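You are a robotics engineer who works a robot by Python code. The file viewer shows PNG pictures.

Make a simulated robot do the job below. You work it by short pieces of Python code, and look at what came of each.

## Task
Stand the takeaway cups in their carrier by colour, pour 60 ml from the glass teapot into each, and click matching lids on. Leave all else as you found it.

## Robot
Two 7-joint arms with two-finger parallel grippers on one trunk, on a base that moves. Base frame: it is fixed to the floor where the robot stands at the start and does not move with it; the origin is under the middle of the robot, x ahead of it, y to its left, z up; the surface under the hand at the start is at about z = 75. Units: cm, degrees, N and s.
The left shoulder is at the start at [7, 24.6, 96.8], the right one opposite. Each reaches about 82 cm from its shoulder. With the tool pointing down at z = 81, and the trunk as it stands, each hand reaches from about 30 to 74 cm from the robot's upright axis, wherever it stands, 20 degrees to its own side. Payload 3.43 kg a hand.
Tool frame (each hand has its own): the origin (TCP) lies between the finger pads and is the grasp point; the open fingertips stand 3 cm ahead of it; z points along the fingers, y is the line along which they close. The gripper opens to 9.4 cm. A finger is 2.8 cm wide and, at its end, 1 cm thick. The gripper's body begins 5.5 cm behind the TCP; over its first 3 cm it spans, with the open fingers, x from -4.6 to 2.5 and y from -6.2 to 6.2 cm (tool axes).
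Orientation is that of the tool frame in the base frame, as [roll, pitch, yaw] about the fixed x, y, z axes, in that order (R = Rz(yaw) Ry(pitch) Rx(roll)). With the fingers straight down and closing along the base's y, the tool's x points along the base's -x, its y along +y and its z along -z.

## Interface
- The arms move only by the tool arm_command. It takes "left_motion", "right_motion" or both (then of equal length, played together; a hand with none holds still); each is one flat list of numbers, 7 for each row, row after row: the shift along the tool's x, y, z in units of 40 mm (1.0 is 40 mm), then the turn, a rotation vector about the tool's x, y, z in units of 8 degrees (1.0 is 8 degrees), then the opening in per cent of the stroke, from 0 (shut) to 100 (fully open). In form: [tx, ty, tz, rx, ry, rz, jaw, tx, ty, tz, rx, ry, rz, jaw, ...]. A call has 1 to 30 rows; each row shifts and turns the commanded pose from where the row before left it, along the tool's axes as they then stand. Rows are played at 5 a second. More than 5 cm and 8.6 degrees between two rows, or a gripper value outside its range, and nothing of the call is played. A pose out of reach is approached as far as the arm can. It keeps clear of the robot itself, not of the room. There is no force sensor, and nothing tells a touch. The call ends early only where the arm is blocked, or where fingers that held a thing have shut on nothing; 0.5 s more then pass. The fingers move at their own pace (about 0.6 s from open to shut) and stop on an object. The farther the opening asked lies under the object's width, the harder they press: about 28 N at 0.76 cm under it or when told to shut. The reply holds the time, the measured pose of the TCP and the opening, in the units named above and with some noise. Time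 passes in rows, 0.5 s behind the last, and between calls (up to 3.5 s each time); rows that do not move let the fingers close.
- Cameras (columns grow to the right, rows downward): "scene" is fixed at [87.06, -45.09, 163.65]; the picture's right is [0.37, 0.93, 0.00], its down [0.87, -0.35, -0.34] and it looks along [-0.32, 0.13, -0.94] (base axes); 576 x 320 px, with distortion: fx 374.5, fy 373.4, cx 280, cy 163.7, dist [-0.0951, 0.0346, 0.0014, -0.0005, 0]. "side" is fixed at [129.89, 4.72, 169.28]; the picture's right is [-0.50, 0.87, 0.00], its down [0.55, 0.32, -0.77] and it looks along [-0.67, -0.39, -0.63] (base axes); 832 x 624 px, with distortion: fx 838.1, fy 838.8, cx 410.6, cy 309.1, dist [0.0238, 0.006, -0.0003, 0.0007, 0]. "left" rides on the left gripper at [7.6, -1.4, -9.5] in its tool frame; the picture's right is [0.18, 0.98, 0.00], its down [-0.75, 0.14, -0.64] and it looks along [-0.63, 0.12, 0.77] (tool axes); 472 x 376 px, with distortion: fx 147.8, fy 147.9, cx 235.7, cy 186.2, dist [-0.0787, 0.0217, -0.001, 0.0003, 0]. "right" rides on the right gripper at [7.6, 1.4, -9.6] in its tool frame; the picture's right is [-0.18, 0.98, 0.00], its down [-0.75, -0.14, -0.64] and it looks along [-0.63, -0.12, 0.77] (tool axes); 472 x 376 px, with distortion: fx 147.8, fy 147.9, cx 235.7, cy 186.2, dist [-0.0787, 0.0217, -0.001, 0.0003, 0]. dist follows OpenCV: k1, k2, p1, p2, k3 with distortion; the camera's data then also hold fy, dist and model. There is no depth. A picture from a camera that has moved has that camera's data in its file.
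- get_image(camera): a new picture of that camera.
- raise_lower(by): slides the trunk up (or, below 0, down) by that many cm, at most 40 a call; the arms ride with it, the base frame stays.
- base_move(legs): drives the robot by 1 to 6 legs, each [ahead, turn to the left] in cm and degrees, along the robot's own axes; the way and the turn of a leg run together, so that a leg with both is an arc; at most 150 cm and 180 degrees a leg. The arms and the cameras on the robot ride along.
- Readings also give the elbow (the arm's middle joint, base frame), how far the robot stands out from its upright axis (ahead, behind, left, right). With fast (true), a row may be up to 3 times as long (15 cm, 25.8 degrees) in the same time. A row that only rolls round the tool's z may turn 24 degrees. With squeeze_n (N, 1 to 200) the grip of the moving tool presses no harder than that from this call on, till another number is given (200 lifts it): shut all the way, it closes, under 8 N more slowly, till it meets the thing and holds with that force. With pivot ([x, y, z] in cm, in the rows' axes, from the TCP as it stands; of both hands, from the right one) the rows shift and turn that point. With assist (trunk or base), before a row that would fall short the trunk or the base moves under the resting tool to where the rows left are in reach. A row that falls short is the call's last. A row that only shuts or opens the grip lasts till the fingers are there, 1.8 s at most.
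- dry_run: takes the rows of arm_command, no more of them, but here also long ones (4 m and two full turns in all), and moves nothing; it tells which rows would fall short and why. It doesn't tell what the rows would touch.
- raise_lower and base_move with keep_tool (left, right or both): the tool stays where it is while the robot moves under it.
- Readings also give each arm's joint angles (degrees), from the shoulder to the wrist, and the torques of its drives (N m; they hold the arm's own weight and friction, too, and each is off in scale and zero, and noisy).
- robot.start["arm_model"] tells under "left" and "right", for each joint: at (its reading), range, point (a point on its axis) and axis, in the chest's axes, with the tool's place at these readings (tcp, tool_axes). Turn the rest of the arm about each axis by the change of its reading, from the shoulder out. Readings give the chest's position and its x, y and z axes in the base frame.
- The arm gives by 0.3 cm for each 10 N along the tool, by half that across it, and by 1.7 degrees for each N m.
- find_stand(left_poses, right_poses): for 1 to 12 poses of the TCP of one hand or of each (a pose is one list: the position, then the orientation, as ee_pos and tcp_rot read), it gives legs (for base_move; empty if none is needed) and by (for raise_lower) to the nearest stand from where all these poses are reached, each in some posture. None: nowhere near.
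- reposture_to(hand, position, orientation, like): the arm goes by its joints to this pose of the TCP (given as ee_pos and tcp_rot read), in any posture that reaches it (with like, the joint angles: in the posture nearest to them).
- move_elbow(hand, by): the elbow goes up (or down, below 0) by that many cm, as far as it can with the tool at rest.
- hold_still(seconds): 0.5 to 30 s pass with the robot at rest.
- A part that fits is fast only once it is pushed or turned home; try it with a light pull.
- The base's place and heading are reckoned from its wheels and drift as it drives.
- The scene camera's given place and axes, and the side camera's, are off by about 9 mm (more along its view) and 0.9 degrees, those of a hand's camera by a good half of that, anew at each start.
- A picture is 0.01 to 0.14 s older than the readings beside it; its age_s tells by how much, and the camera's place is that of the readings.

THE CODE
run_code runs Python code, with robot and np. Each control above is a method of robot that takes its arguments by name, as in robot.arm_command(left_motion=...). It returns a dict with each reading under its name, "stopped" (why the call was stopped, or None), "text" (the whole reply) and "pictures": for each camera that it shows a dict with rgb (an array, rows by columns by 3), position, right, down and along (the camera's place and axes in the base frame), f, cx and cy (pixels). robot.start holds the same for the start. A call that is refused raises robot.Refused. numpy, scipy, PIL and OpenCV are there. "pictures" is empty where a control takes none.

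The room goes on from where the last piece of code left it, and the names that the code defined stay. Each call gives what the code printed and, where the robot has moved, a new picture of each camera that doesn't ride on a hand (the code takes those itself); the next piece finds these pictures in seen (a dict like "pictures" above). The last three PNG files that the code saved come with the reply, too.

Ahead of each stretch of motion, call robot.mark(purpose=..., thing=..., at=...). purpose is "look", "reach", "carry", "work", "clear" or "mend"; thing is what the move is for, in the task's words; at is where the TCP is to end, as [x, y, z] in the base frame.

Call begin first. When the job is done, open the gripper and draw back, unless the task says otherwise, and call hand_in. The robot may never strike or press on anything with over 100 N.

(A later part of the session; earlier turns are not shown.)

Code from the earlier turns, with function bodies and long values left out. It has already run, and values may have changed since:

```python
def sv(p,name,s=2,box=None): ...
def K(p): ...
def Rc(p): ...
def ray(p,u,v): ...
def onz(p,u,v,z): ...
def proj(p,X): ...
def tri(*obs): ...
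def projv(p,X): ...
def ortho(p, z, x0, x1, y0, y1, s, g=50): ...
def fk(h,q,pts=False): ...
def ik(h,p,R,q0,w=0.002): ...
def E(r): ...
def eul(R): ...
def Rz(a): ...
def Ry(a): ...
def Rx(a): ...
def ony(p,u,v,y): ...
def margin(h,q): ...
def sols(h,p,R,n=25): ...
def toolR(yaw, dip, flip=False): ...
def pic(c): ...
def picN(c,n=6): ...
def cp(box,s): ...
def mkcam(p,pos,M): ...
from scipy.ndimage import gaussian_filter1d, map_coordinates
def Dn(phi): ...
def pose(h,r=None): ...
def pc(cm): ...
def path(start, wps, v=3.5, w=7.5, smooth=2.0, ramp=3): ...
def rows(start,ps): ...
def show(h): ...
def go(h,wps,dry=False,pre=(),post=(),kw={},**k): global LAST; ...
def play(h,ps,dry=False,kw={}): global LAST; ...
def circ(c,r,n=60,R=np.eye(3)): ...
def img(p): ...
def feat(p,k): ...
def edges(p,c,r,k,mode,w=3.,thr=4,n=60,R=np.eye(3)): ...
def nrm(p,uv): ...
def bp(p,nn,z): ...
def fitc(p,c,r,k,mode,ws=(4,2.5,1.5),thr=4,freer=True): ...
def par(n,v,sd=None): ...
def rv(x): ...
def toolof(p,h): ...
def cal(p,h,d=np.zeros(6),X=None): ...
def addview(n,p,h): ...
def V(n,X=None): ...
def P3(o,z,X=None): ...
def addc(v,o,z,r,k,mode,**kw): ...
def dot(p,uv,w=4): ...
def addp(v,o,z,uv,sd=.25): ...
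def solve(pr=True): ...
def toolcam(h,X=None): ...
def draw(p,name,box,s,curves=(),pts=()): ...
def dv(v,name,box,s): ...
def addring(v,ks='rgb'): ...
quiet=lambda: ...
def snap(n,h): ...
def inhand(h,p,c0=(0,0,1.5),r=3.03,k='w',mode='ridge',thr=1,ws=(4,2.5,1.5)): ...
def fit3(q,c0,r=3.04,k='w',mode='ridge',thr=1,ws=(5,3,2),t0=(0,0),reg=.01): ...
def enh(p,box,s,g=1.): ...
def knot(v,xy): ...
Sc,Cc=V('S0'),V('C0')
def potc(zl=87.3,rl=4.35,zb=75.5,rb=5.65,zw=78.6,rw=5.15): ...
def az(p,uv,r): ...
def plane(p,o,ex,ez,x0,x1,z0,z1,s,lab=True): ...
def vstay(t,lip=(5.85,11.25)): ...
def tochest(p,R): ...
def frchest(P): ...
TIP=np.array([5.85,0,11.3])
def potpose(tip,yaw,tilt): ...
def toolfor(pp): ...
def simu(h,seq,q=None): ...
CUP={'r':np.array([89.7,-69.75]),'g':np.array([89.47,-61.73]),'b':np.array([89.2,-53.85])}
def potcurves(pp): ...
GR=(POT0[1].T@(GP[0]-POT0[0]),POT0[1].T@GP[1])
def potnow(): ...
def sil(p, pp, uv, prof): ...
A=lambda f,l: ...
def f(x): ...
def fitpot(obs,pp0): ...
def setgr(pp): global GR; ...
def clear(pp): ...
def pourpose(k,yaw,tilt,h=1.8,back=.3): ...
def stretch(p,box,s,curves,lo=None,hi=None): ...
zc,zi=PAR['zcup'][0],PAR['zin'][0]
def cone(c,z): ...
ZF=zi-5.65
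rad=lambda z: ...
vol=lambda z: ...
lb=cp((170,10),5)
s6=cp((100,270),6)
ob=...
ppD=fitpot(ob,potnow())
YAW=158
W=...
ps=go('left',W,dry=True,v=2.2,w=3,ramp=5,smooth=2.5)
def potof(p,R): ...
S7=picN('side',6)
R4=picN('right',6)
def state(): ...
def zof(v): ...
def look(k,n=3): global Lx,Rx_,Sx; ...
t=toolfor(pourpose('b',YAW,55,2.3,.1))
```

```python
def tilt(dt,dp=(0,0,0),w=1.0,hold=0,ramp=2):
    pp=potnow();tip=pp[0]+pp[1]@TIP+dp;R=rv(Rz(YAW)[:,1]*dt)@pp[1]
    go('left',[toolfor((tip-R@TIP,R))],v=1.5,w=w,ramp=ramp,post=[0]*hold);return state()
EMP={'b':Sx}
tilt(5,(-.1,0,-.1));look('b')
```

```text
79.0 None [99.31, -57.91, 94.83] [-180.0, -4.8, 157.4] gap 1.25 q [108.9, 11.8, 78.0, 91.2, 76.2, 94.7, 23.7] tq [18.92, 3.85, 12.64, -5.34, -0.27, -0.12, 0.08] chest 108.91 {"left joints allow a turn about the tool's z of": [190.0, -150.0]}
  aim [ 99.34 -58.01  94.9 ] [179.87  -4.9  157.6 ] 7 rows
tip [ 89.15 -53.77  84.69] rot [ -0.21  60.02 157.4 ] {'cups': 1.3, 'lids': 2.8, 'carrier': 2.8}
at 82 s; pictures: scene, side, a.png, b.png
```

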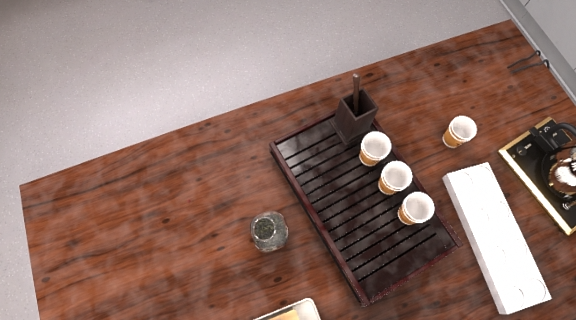

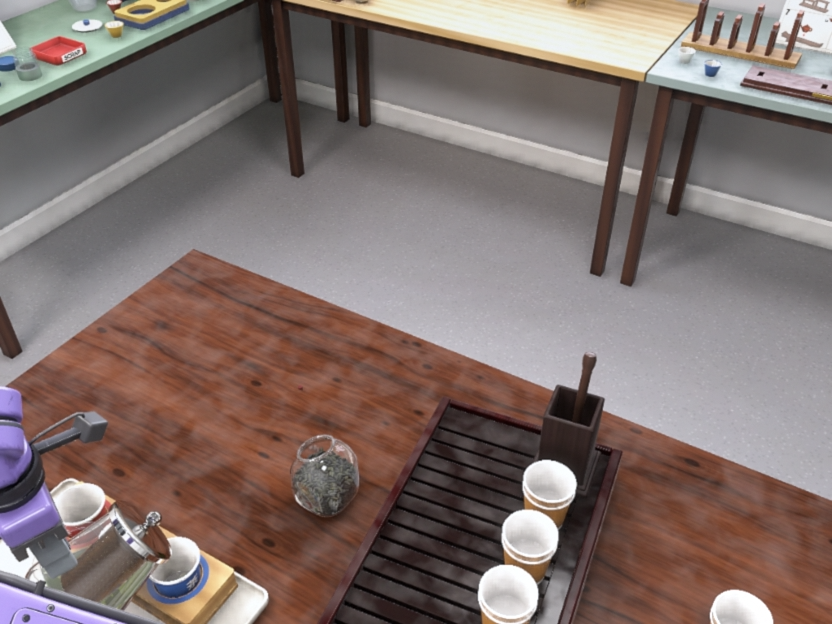

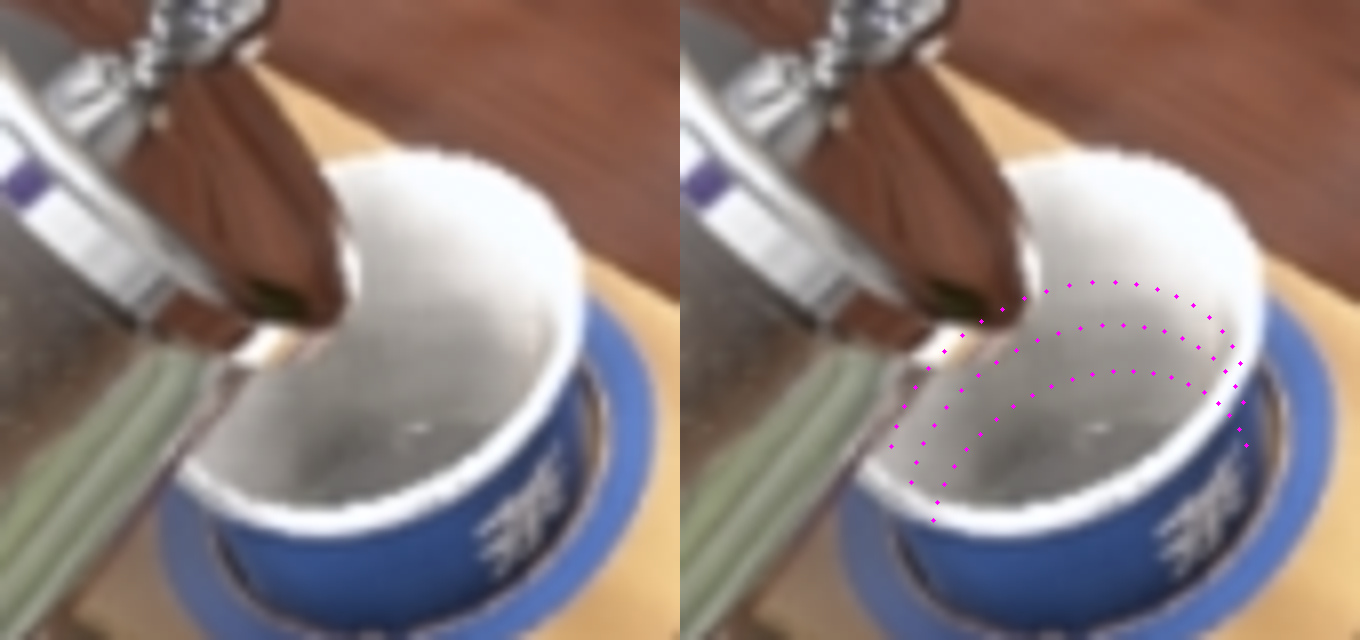

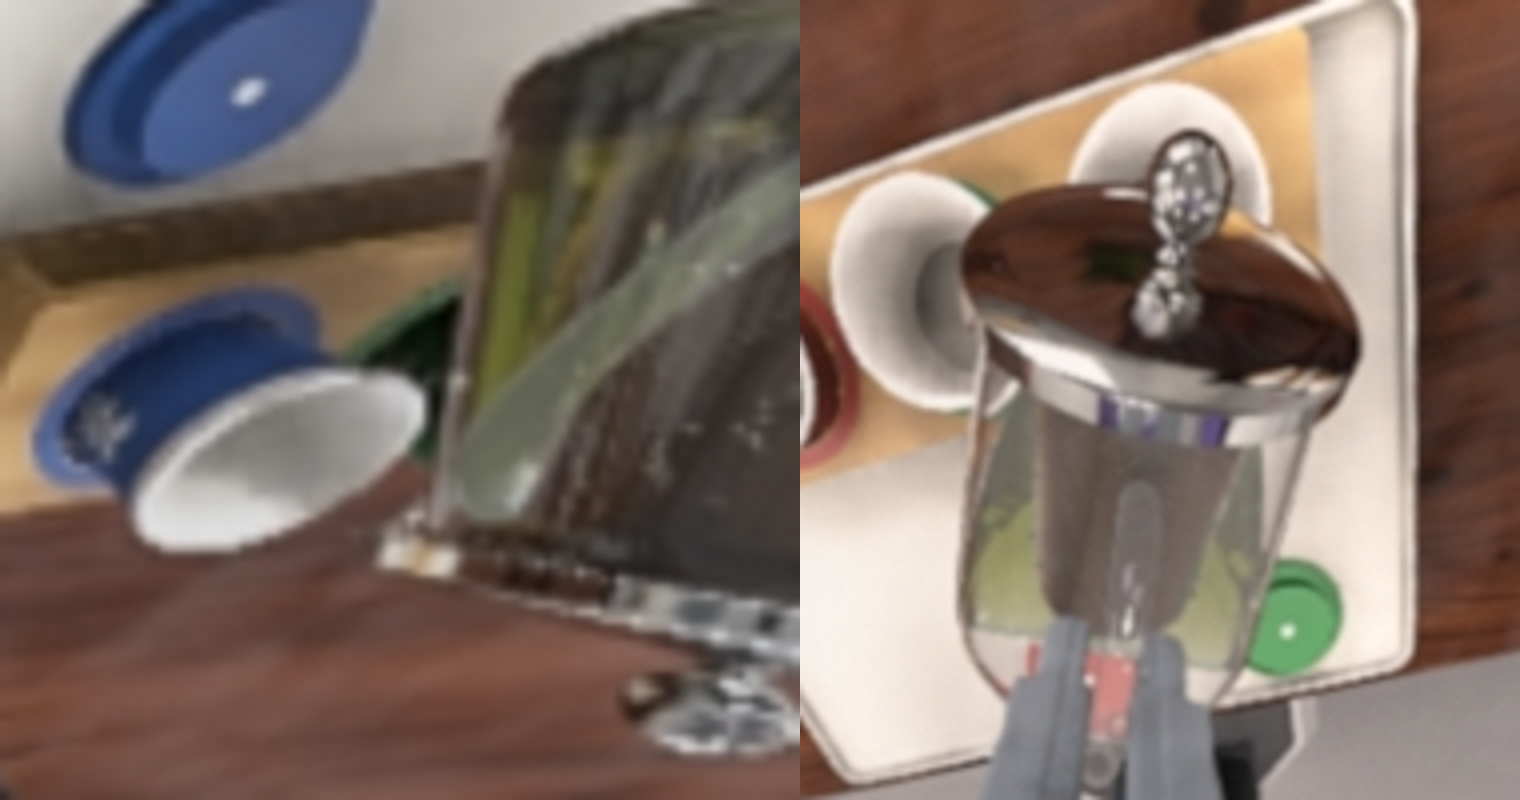

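```python
look('b');print(robot.get_image(camera='side')['taken'])
sv(Sx,'c.png',5,(0,440,280,624))
```

```text
at 82 s; pictures: a.png, b.png, c.png
```

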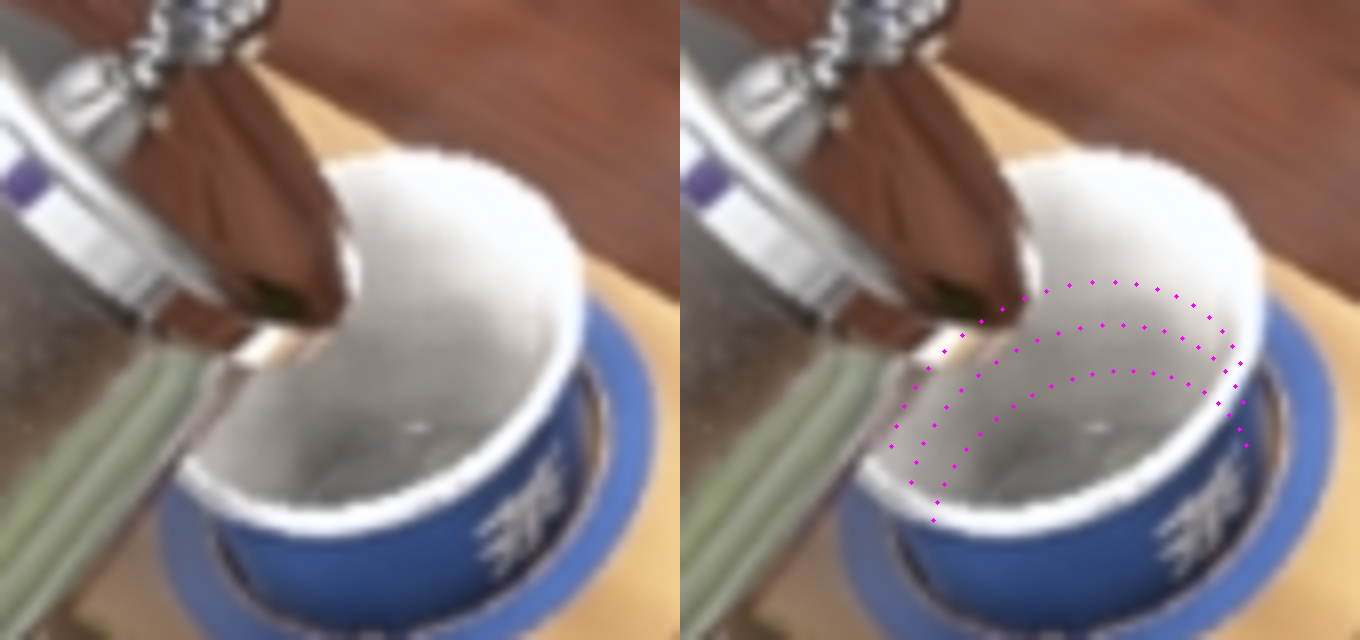

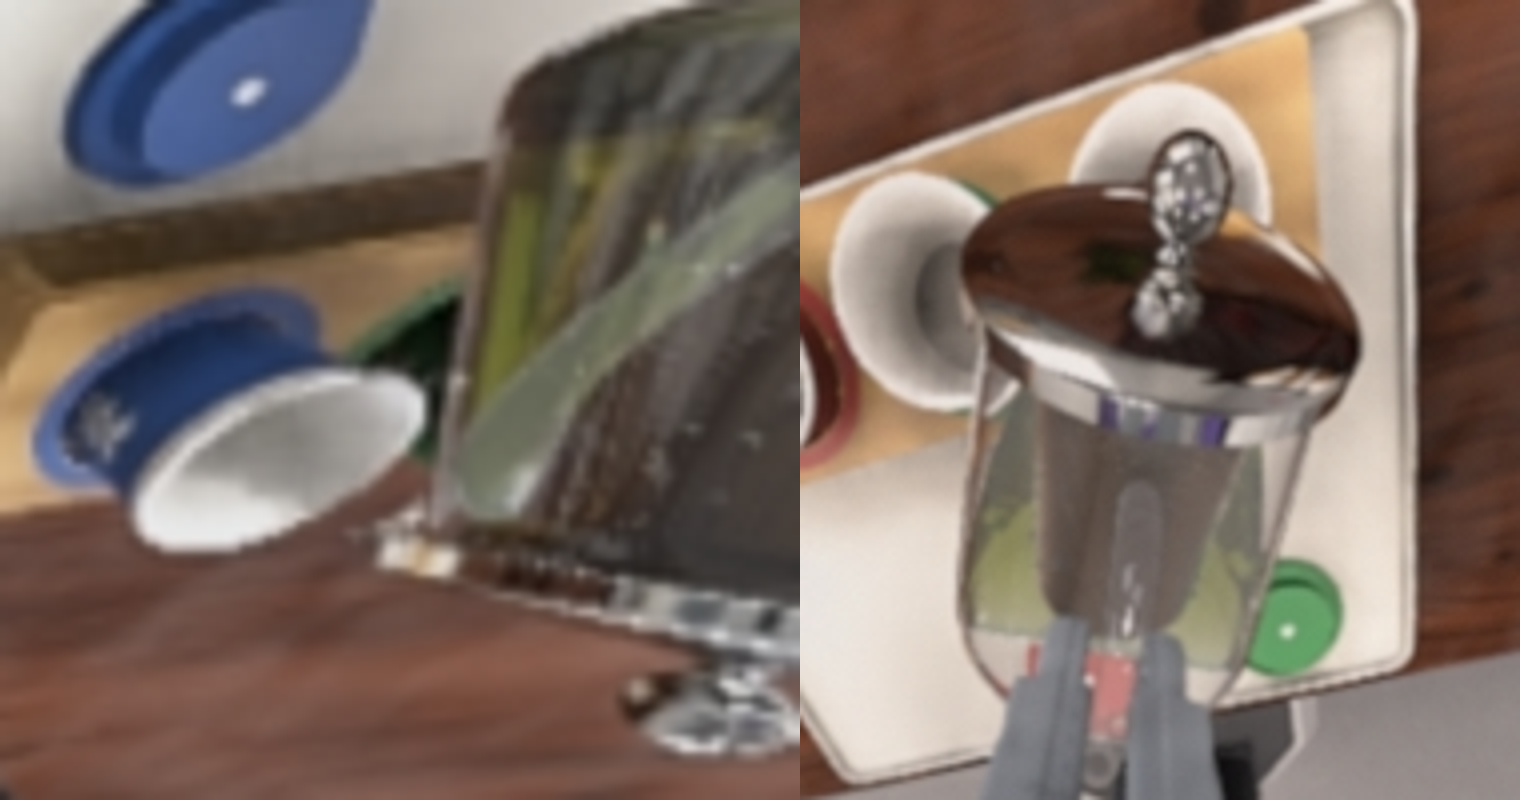

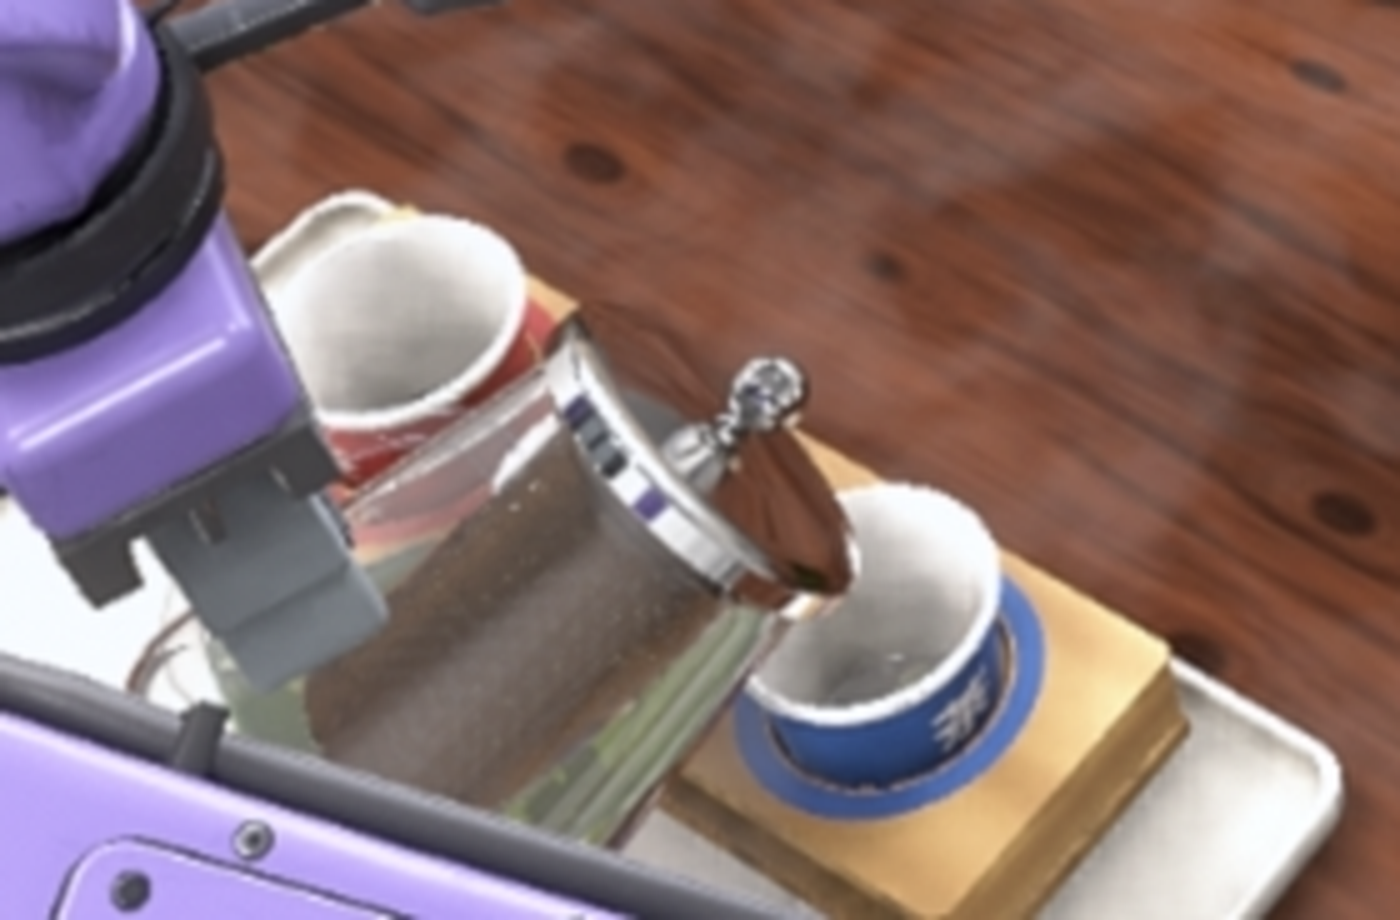

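```python
def series(k,n=8):
    ps=[cal(pic('side'),'side') for i in range(n)];u,v=proj(ps[0],[*CUP[k],82])[0].round().astype(int);box=(u-35,v-32,u+35,v+30)
    ims=[draw(p,None,box,5) for p in ps];sv(np.vstack([np.hstack(ims[i:i+4]) for i in range(0,n,4)]),'c.png',1);return ps
tilt(3.5,(0,0,0));ser=series('b',12);look('b')
```

```text
83.4 None [98.57, -57.62, 95.54] [179.7, -1.3, 157.6] gap 1.25 q [109.1, 9.3, 77.7, 85.6, 78.8, 98.2, 18.6] tq [19.44, 3.83, 12.42, -5.56, -0.14, -0.17, 0.09] chest 108.91 {"left joints allow a turn about the tool's z of": [190.0, -160.0]}
  aim [ 98.72 -57.67  95.48] [179.96  -1.3  157.4 ] 6 rows
tip [ 89.01 -53.71  84.75] rot [ -0.88  63.52 156.99] {'cups': 1.5, 'lids': 3.5, 'carrier': 3.2}
at 85 s; pictures: scene, side, c.png, a.png, b.png
```

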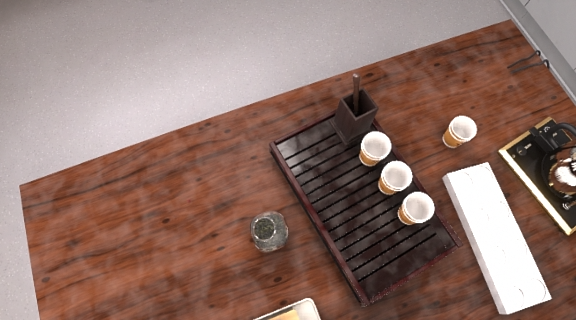

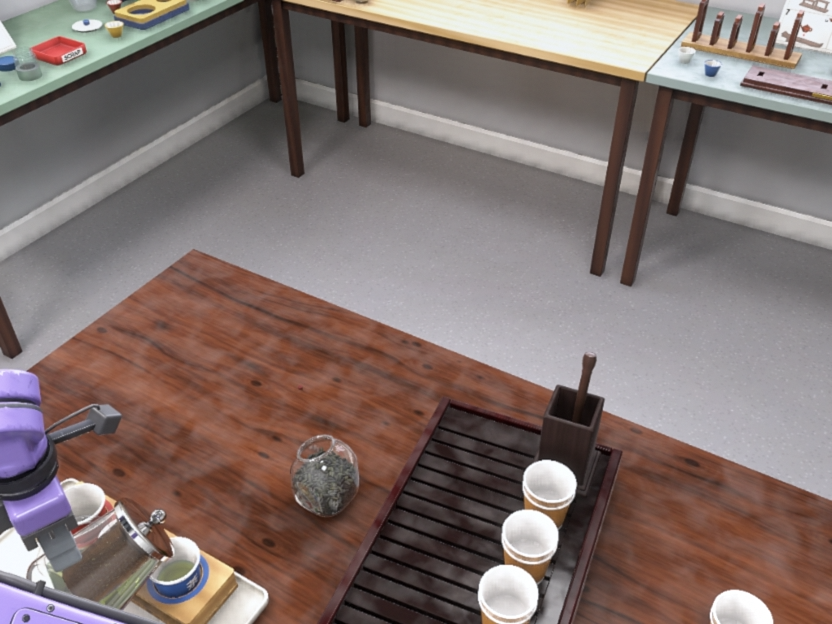

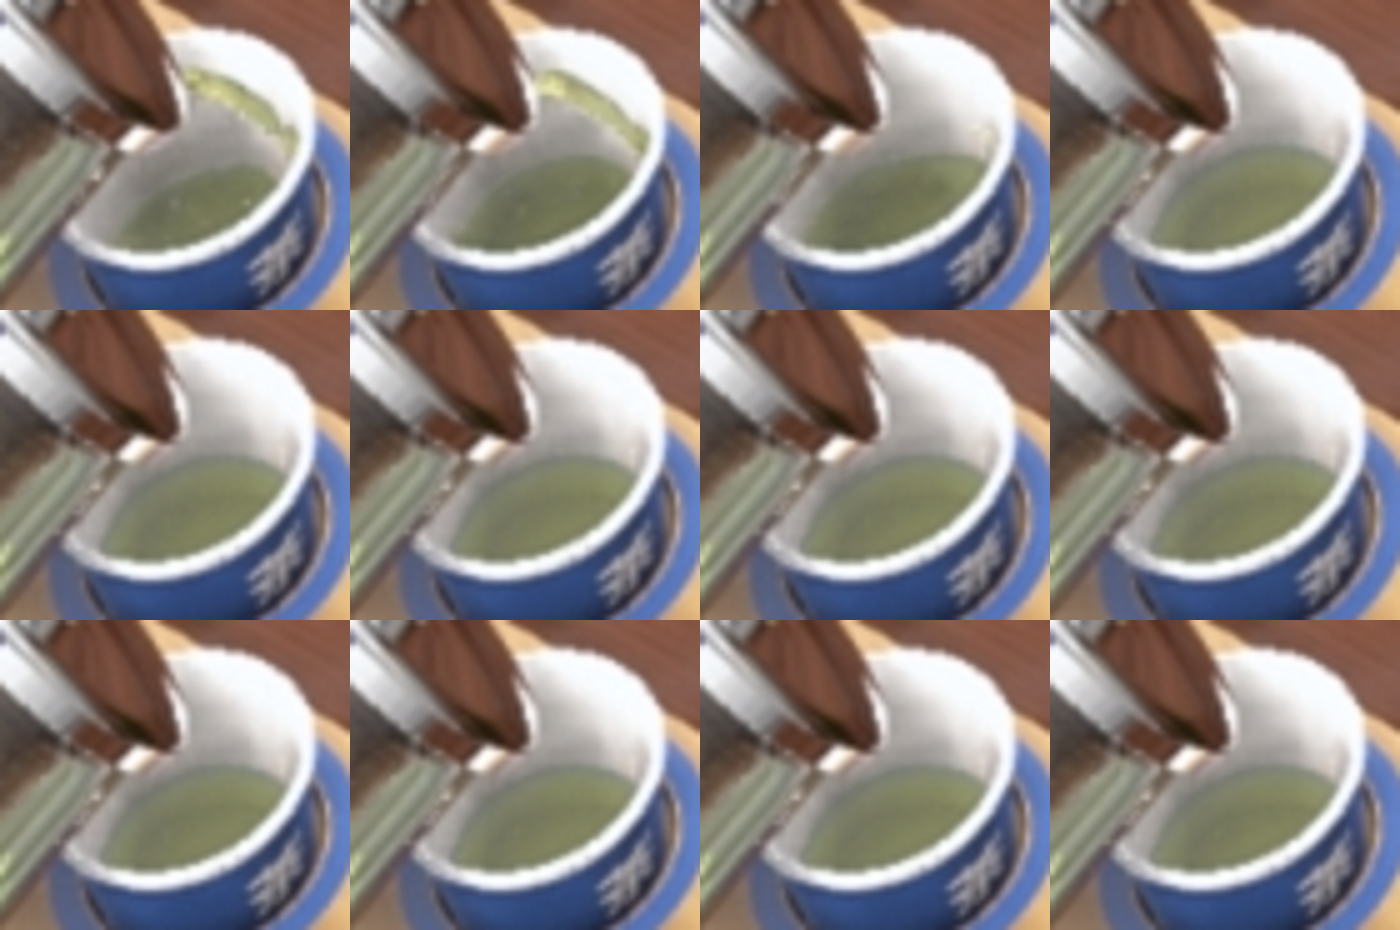

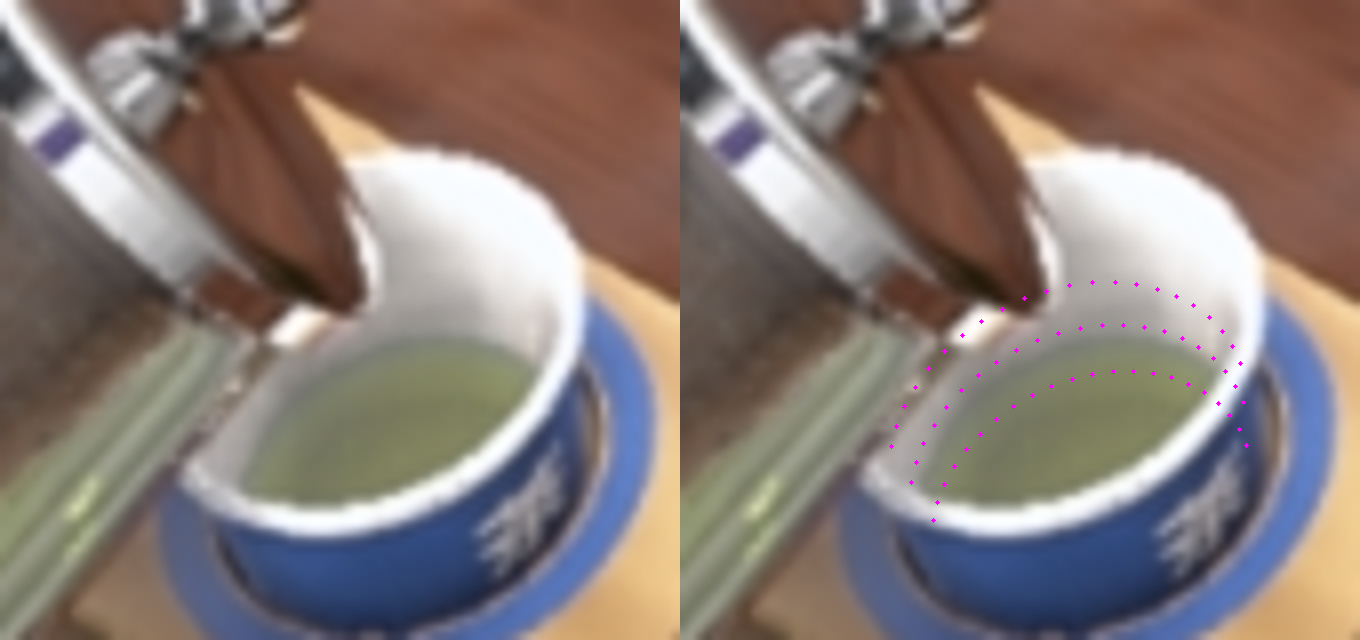

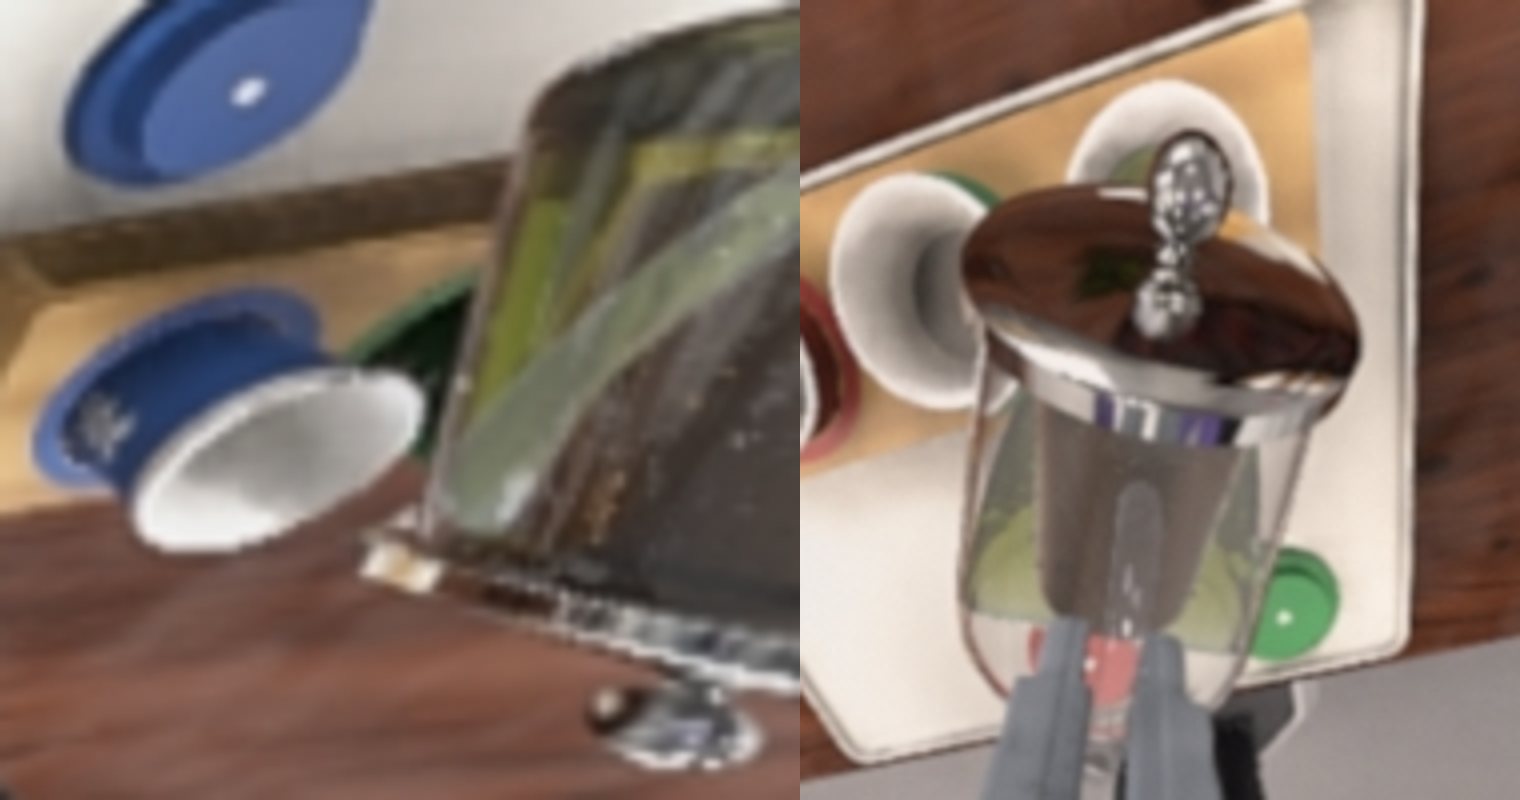

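```python
def level(p,k,az=(180,275),pr=True):
    zs=np.arange(ZF+.2,zi-.9,.02);out=[];F=img(p)[...,2]
    for a_ in np.radians(np.arange(*az,5)):
        uv=proj(p,np.c_[CUP[k][0]+rad(zs)*np.cos(a_),CUP[k][1]+rad(zs)*np.sin(a_),zs])
        g_=gaussian_filter1d(map_coordinates(F,[uv[:,1],uv[:,0]],order=1),6,order=1);out.append(zs[g_.argmax()])
    v=vol(np.array(out))
    if pr: print(k,'ml',np.median(v).round(1),v.round(0))
    return float(np.median(v))
for k in 'rgb': CUP[k]=fitc(V('S3'),[*CUP[k],zi],3.07,'w','ridge',ws=(2,1.5),thr=1)['c'][:2]
v0=level(Sx,'b')
o_,d_=ray(ser[0],*cp((138,531),5)(290,133));n_=Rz(157.5)[:,1];tp_=potnow()[0]+potnow()[1]@TIP;print('stream',o_+d_*((tp_-o_)@n_)/(d_@n_),proj(Sx,[*CUP['b'],82]))
dp=-1.2*Rz(YAW)[:,0];pp=potnow();tip=pp[0]+pp[1]@TIP+dp
dt=min(2.6,(59-v0)/9.8);print(dt)
R1_=rv(Rz(YAW)[:,1]*.3)@pp[1];R2_=rv(Rz(YAW)[:,1]*dt)@pp[1]
go('left',[toolfor((tip-R1_@TIP,R1_)),toolfor((tip-R2_@TIP,R2_))],v=.6,w=.6,ramp=2,smooth=.2);state();ser=series('b',8);look('b');level(Sx,'b')
```

```text
b ml 35.3 [ 6. 35. 36. 34. 35. 35. 35. 35. 35. 36. 64. 36. 35. 35. 53. 54. 54. 57. 37.]
stream [ 86.69 -52.75  80.89] [[172.8  562.67]]
2.4204777257585146
87.7 None [99.45, -57.94, 95.93] [179.9, 1.3, 157.5] gap 1.28 q [109.9, 9.1, 77.5, 85.5, 80.1, 100.7, 17.1] tq [19.21, 3.98, 12.33, -5.9, -0.07, 0.06, -0.02] chest 108.91 {"left joints allow a turn about the tool's z of": [190.0, -160.0]}
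  aim [ 99.25 -57.9   95.97] [179.68   1.12 157.6 ] 8 rows
tip [ 90.34 -54.24  84.68] rot [ -0.45  66.12 157.27] {'cups': 1.9, 'lids': 4.0, 'carrier': 4.3}
b ml 57.8 [ 6. 58. 58. 58. 58. 57. 57. 58. 58. 58. 58. 58. 59. 59. 59. 59. 56. 53. 52.]
at 88 s; pictures: scene, side, c.png, a.png, b.png
```

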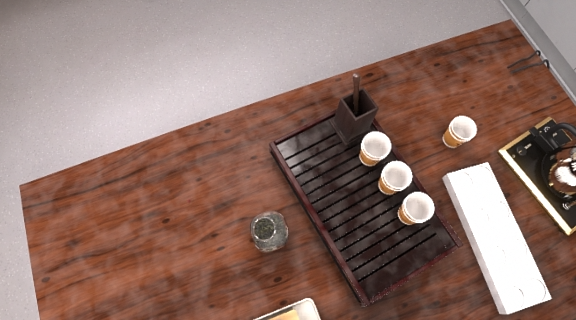

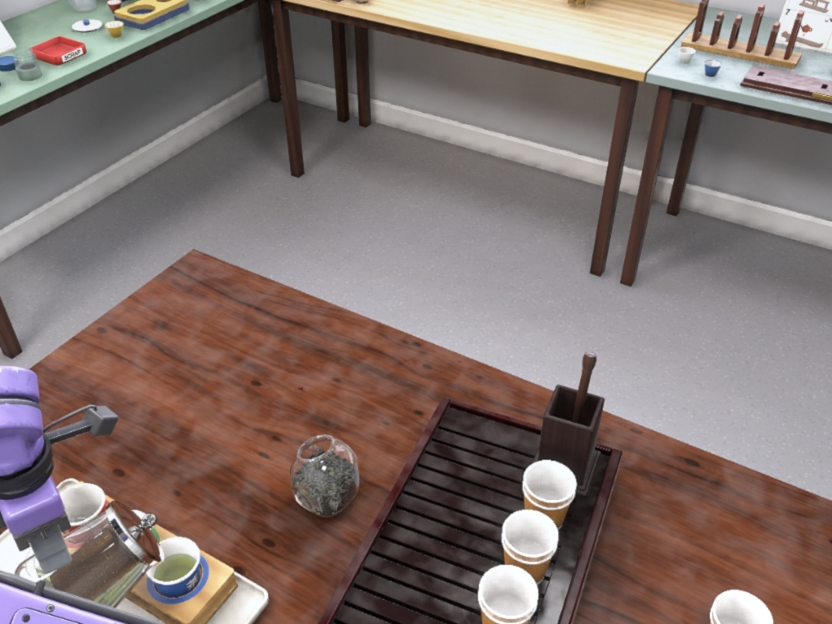

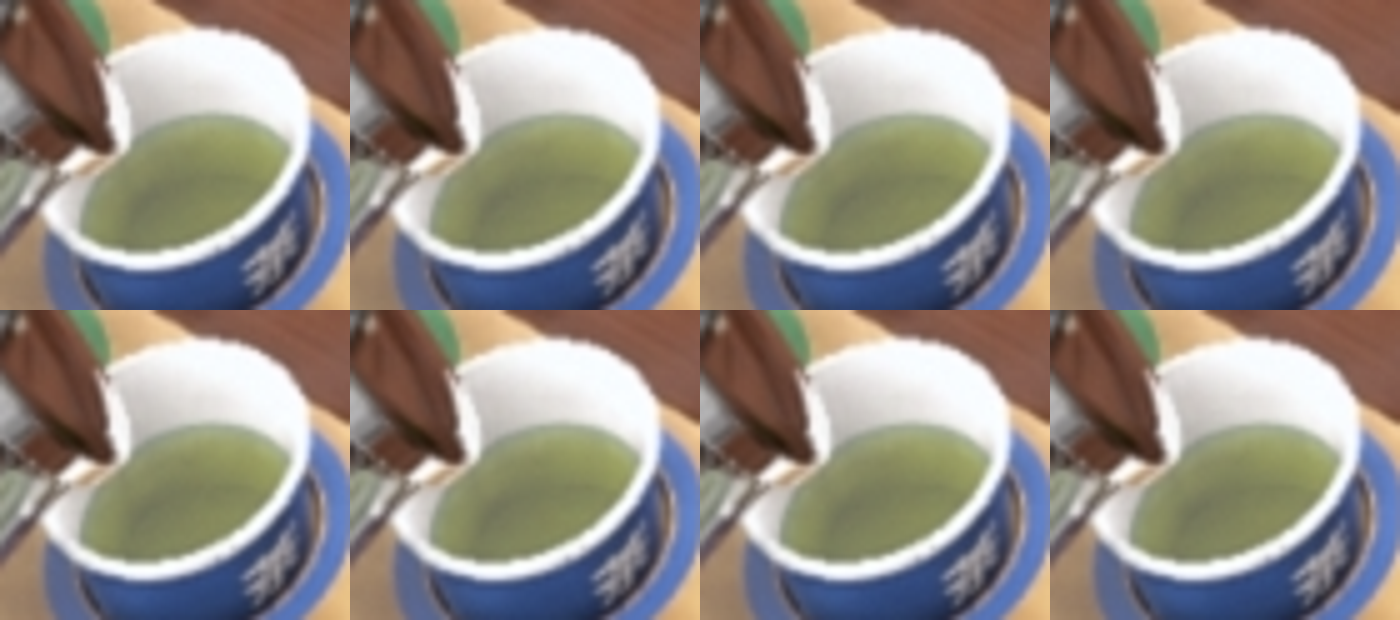

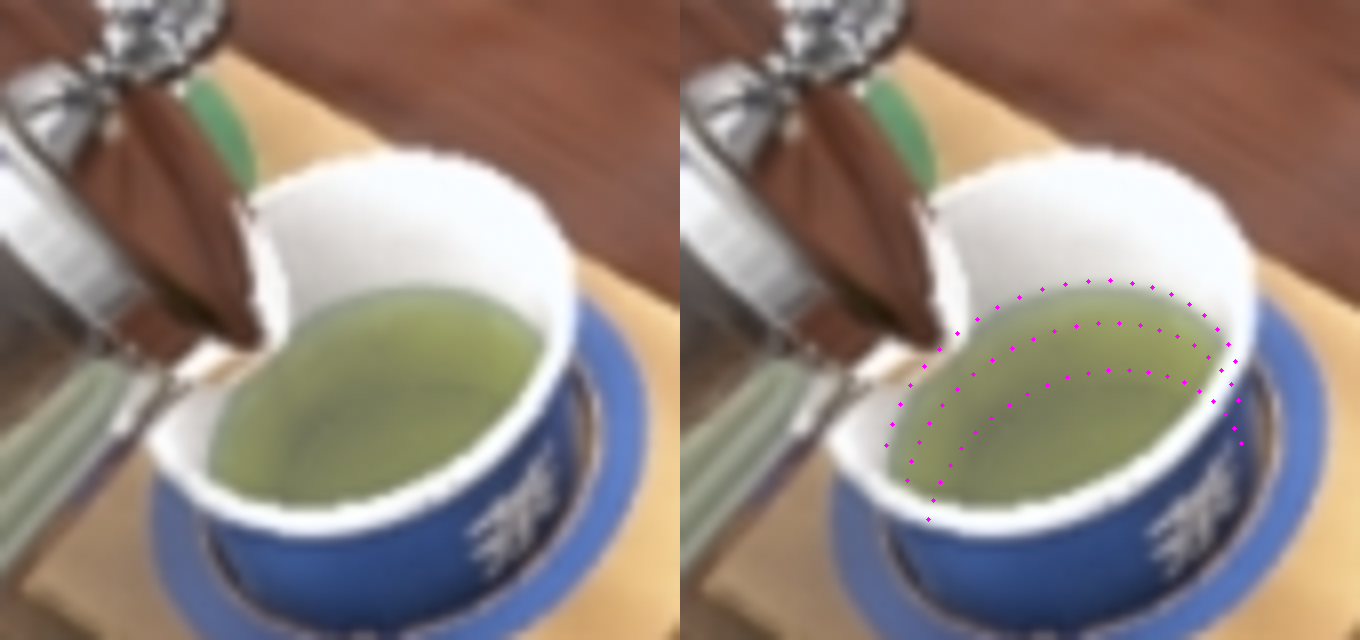

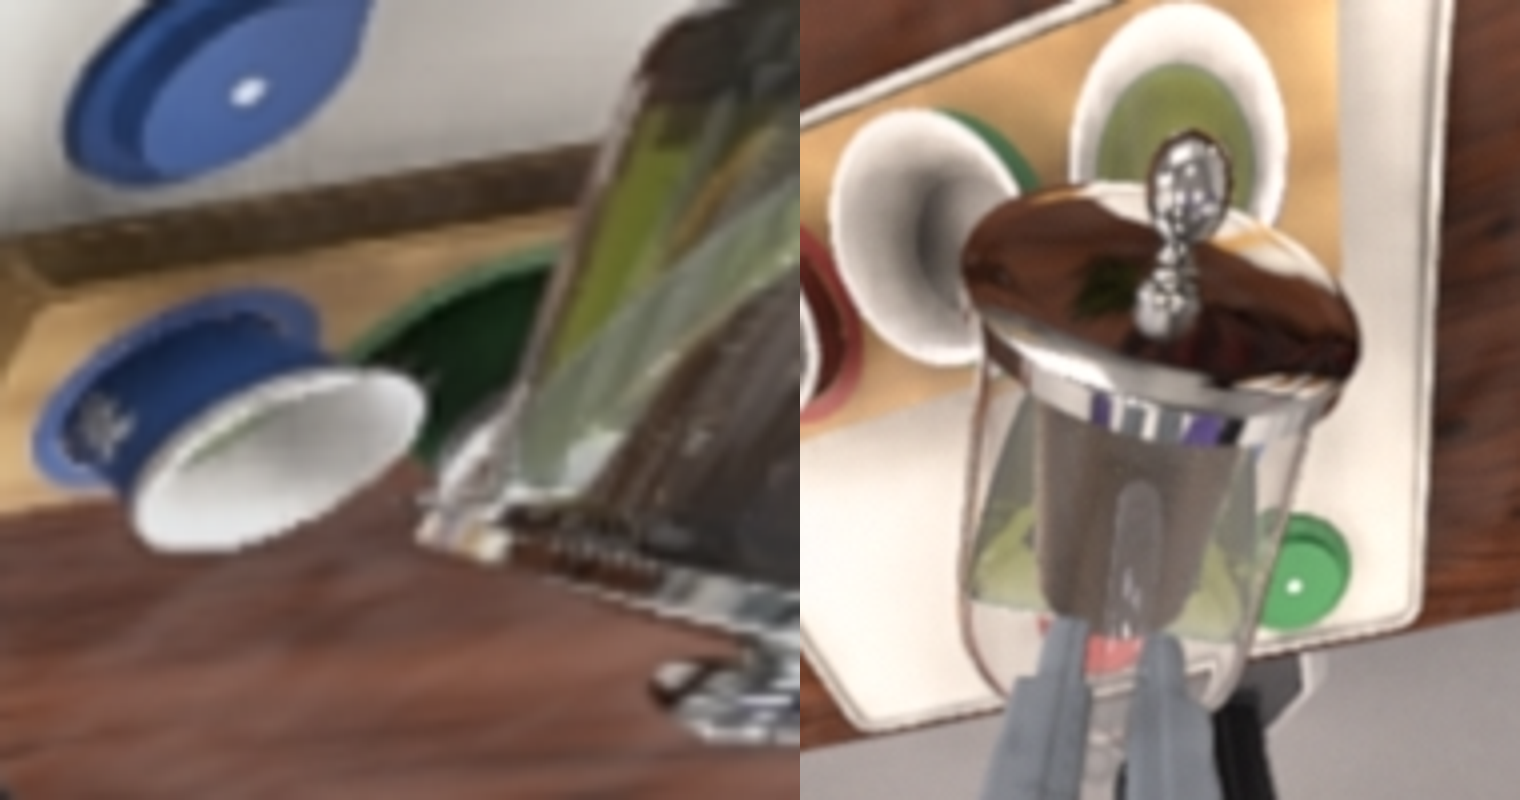

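```python
tb=tilt(.33,hold=3,ramp=1);look('b',4);look('b',4);level(Sx,'b')
for lip in [(4.05,9.7),(4.0,10.3)]: print([(t,round(vstay(t,lip))) for t in (59.8,63.5,66.1,70,72,74,76,78,80,82,84)])
```

```text
88.9 None [99.33, -57.85, 95.96] [180.0, 1.6, 157.5] gap 1.28 q [109.8, 8.8, 77.4, 84.7, 80.3, 101.1, 16.5] tq [19.99, 4.85, 12.18, -5.19, -0.05, -0.05, 0.13] chest 108.91 {"left joints allow a turn about the tool's z of": [180.0, -160.0]}
  aim [ 99.39 -57.92  95.99] [179.9    1.63 157.5 ] 5 rows
tip [ 90.27 -54.19  84.66] rot [ -0.21  66.42 157.5 ] {'cups': 1.9, 'lids': 4.0, 'carrier': 4.2}
b ml 60.8 [ 6. 62. 61. 60. 61. 61. 60. 61. 61. 61. 60. 61. 60. 61. 61. 60. 54. 53. 51.]
[(59.8, 238), (63.5, 203), (66.1, 180), (70, 148), (72, 133), (74, 118), (76, 103), (78, 90), (80, 77), (82, 65), (84, 54)]
[(59.8, 270), (63.5, 231), (66.1, 204), (70, 168), (72, 150), (74, 133), (76, 117), (78, 102), (80, 87), (82, 73), (84, 60)]
at 89 s; pictures: scene, side, a.png, b.png
```

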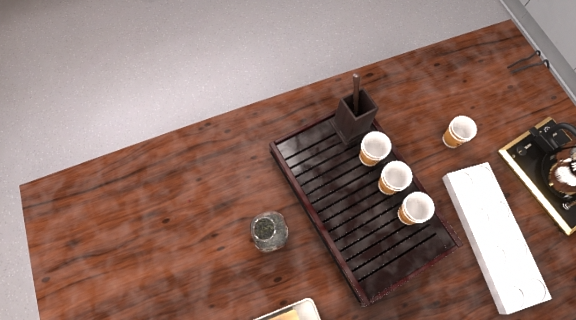

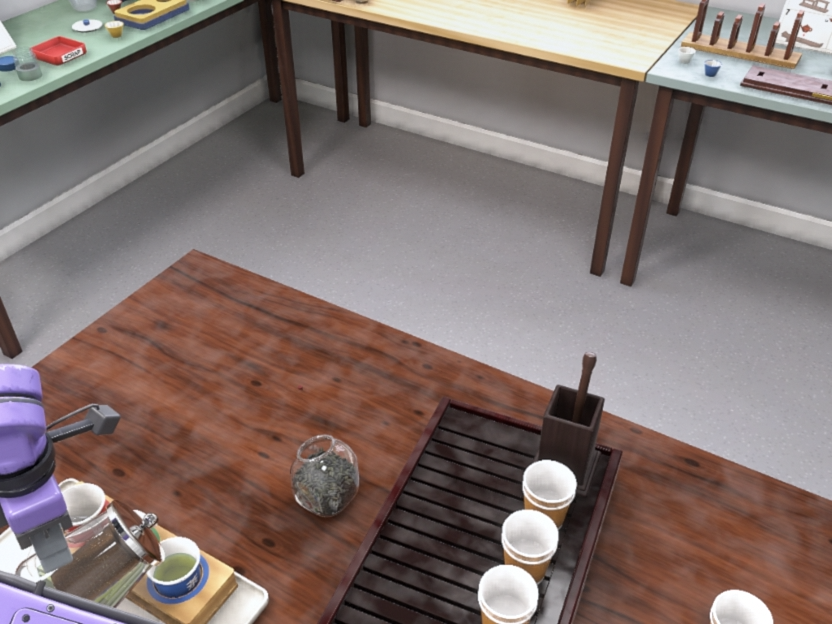

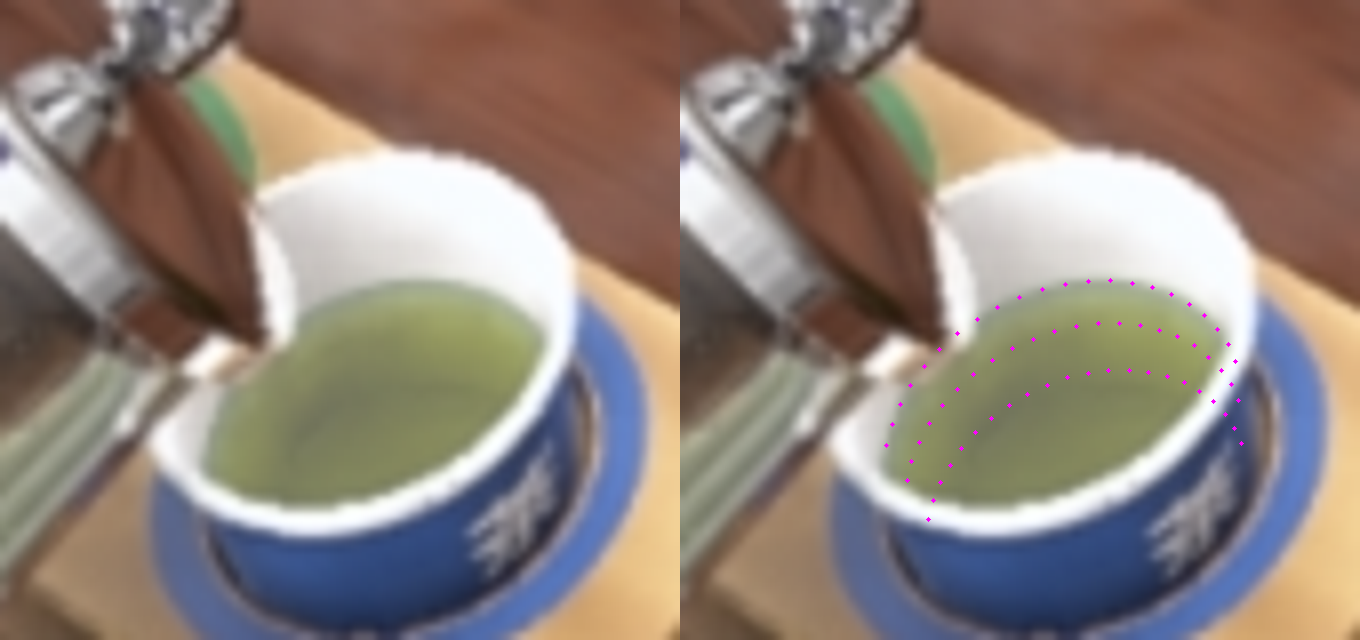

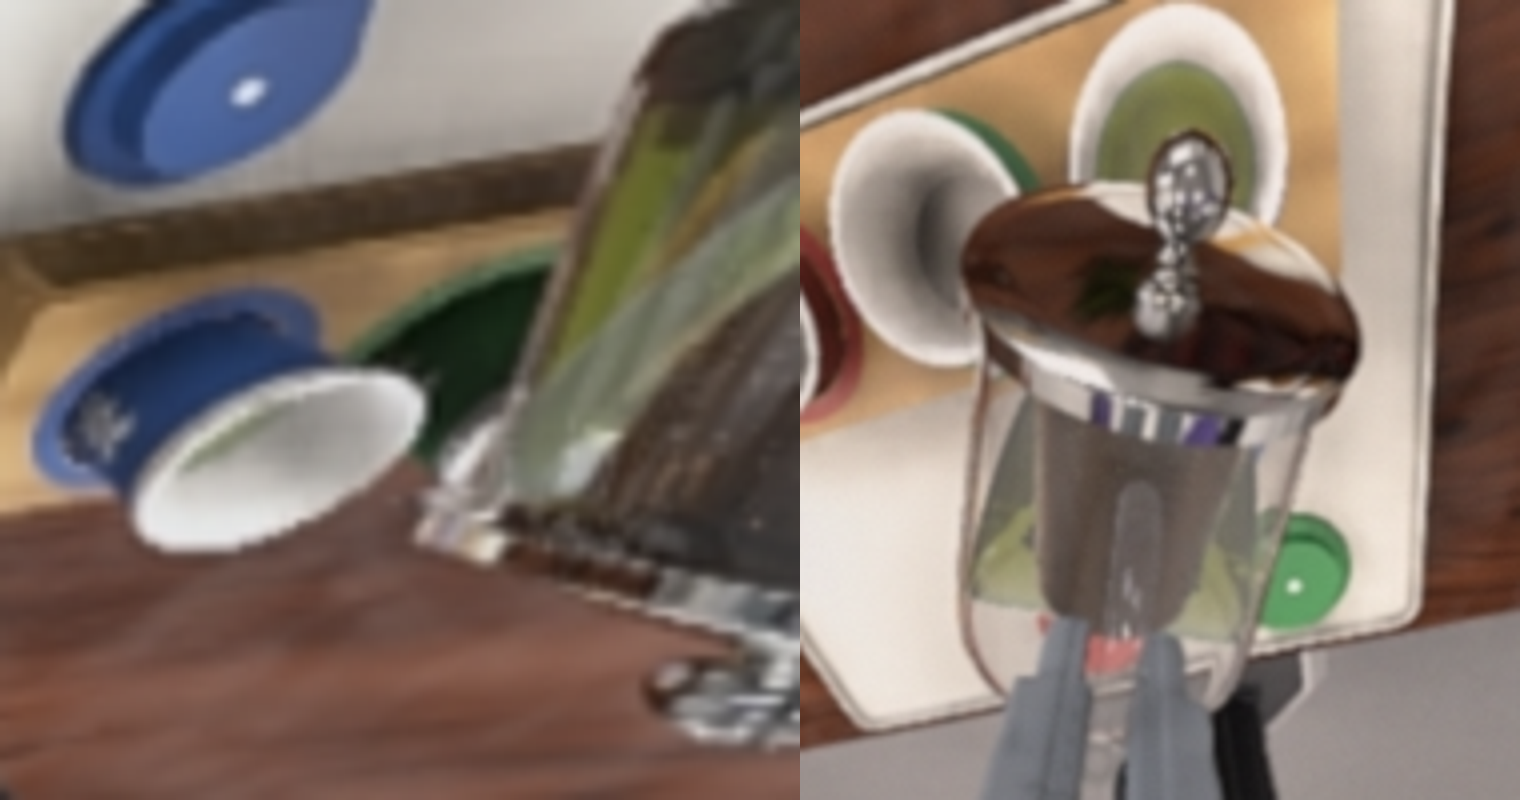

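```python
def nextcup(k0,k1,t0,t1,back=.9):
    st=(*pose('left'),0.)
    W=[(*toolfor(x),0.) for x in (pourpose(k0,YAW,t0-6,2.9,1.1),pourpose(k1,YAW,t0-6,2.9,1.1),pourpose(k1,YAW,t0-1.5,2.0,back))]
    ps=path(st,W,v=1.3,w=1.8,ramp=3,smooth=.7)
    print([min(clear(potof(p,R)).values()) for p,R,_ in ps]);print([round(eul(potof(p,R)[1])[1]) for p,R,_ in ps])
    assert min(min(clear(potof(p,R)).values()) for p,R,_ in ps)>1.3
    end=toolfor(pourpose(k1,YAW,t1,1.8,back))
    tx=robot.dry_run(left_motion=rows(st,ps+[(*end,0.)]))['text'];assert 'every row' in tx,tx
    robot.mark(purpose='carry',thing='glass teapot',at=list(W[-1][0]));play('left',ps);t=state()
    pp=potnow();err=(pourpose(k1,YAW,t1,1.8,back)[0]+pourpose(k1,YAW,t1,1.8,back)[1]@TIP)-(pp[0]+pp[1]@TIP);assert np.linalg.norm(err)<.8
    robot.mark(purpose='work',thing='glass teapot: 60 ml into the %s cup'%{'g':'green','r':'red'}[k1],at=list(end[0]))
    return tilt(t1-t,err,w=.7,hold=2)
tg=nextcup('b','g',66.4,72.7);series('g',4);look('g');v0=level(Sx,'g')
```

```text
[2.0, 2.1, 2.2, 2.5, 2.6, 2.6, 2.4, 2.3, 2.3, 2.5, 2.6, 2.3, 2.1, 2.0, 1.9]
[66, 65, 64, 62, 61, 60, 60, 60, 60, 60, 61, 62, 64, 65, 65]
92.4 None [99.87, -65.86, 95.7] [179.9, 0.0, 157.7] gap 1.28 q [111.7, 24.0, 75.4, 98.5, 78.6, 98.6, 16.0] tq [19.33, 3.4, 12.44, -5.03, -0.06, 0.0, 0.07] chest 108.91 {"left joints allow a turn about the tool's z of": [180.0, -160.0]}
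  aim [ 99.61 -65.77  95.73] [-179.91    0.08  157.82] 15 rows
tip [ 90.52 -62.09  84.68] rot [ -0.44  64.82 157.49] {'cups': 1.9, 'lids': 5.1, 'carrier': 4.0}
95.6 None [97.91, -65.11, 96.79] [-180.0, 7.9, 157.7] gap 1.28 q [112.4, 16.9, 73.2, 85.5, 83.0, 107.5, 4.9] tq [20.33, 2.72, 11.69, -5.26, 0.21, 0.21, 0.16] chest 108.91 {"left joints allow a turn about the tool's z of": [170.0, -170.0]}
  aim [ 98.11 -65.23  96.8 ] [179.86   7.88 157.7 ] 16 rows
tip [ 90.04 -61.97  84.49] rot [ -0.21  72.72 157.7 ] {'cups': 1.7, 'lids': 6.3, 'carrier': 4.5}
g ml 53.5 [16. 11.  6. 54. 54. 54. 54. 54. 54. 54. 53. 53. 53. 71. 67. 53. 53. 90. 91.]
at 97 s; pictures: scene, side, c.png, a.png, b.png
```

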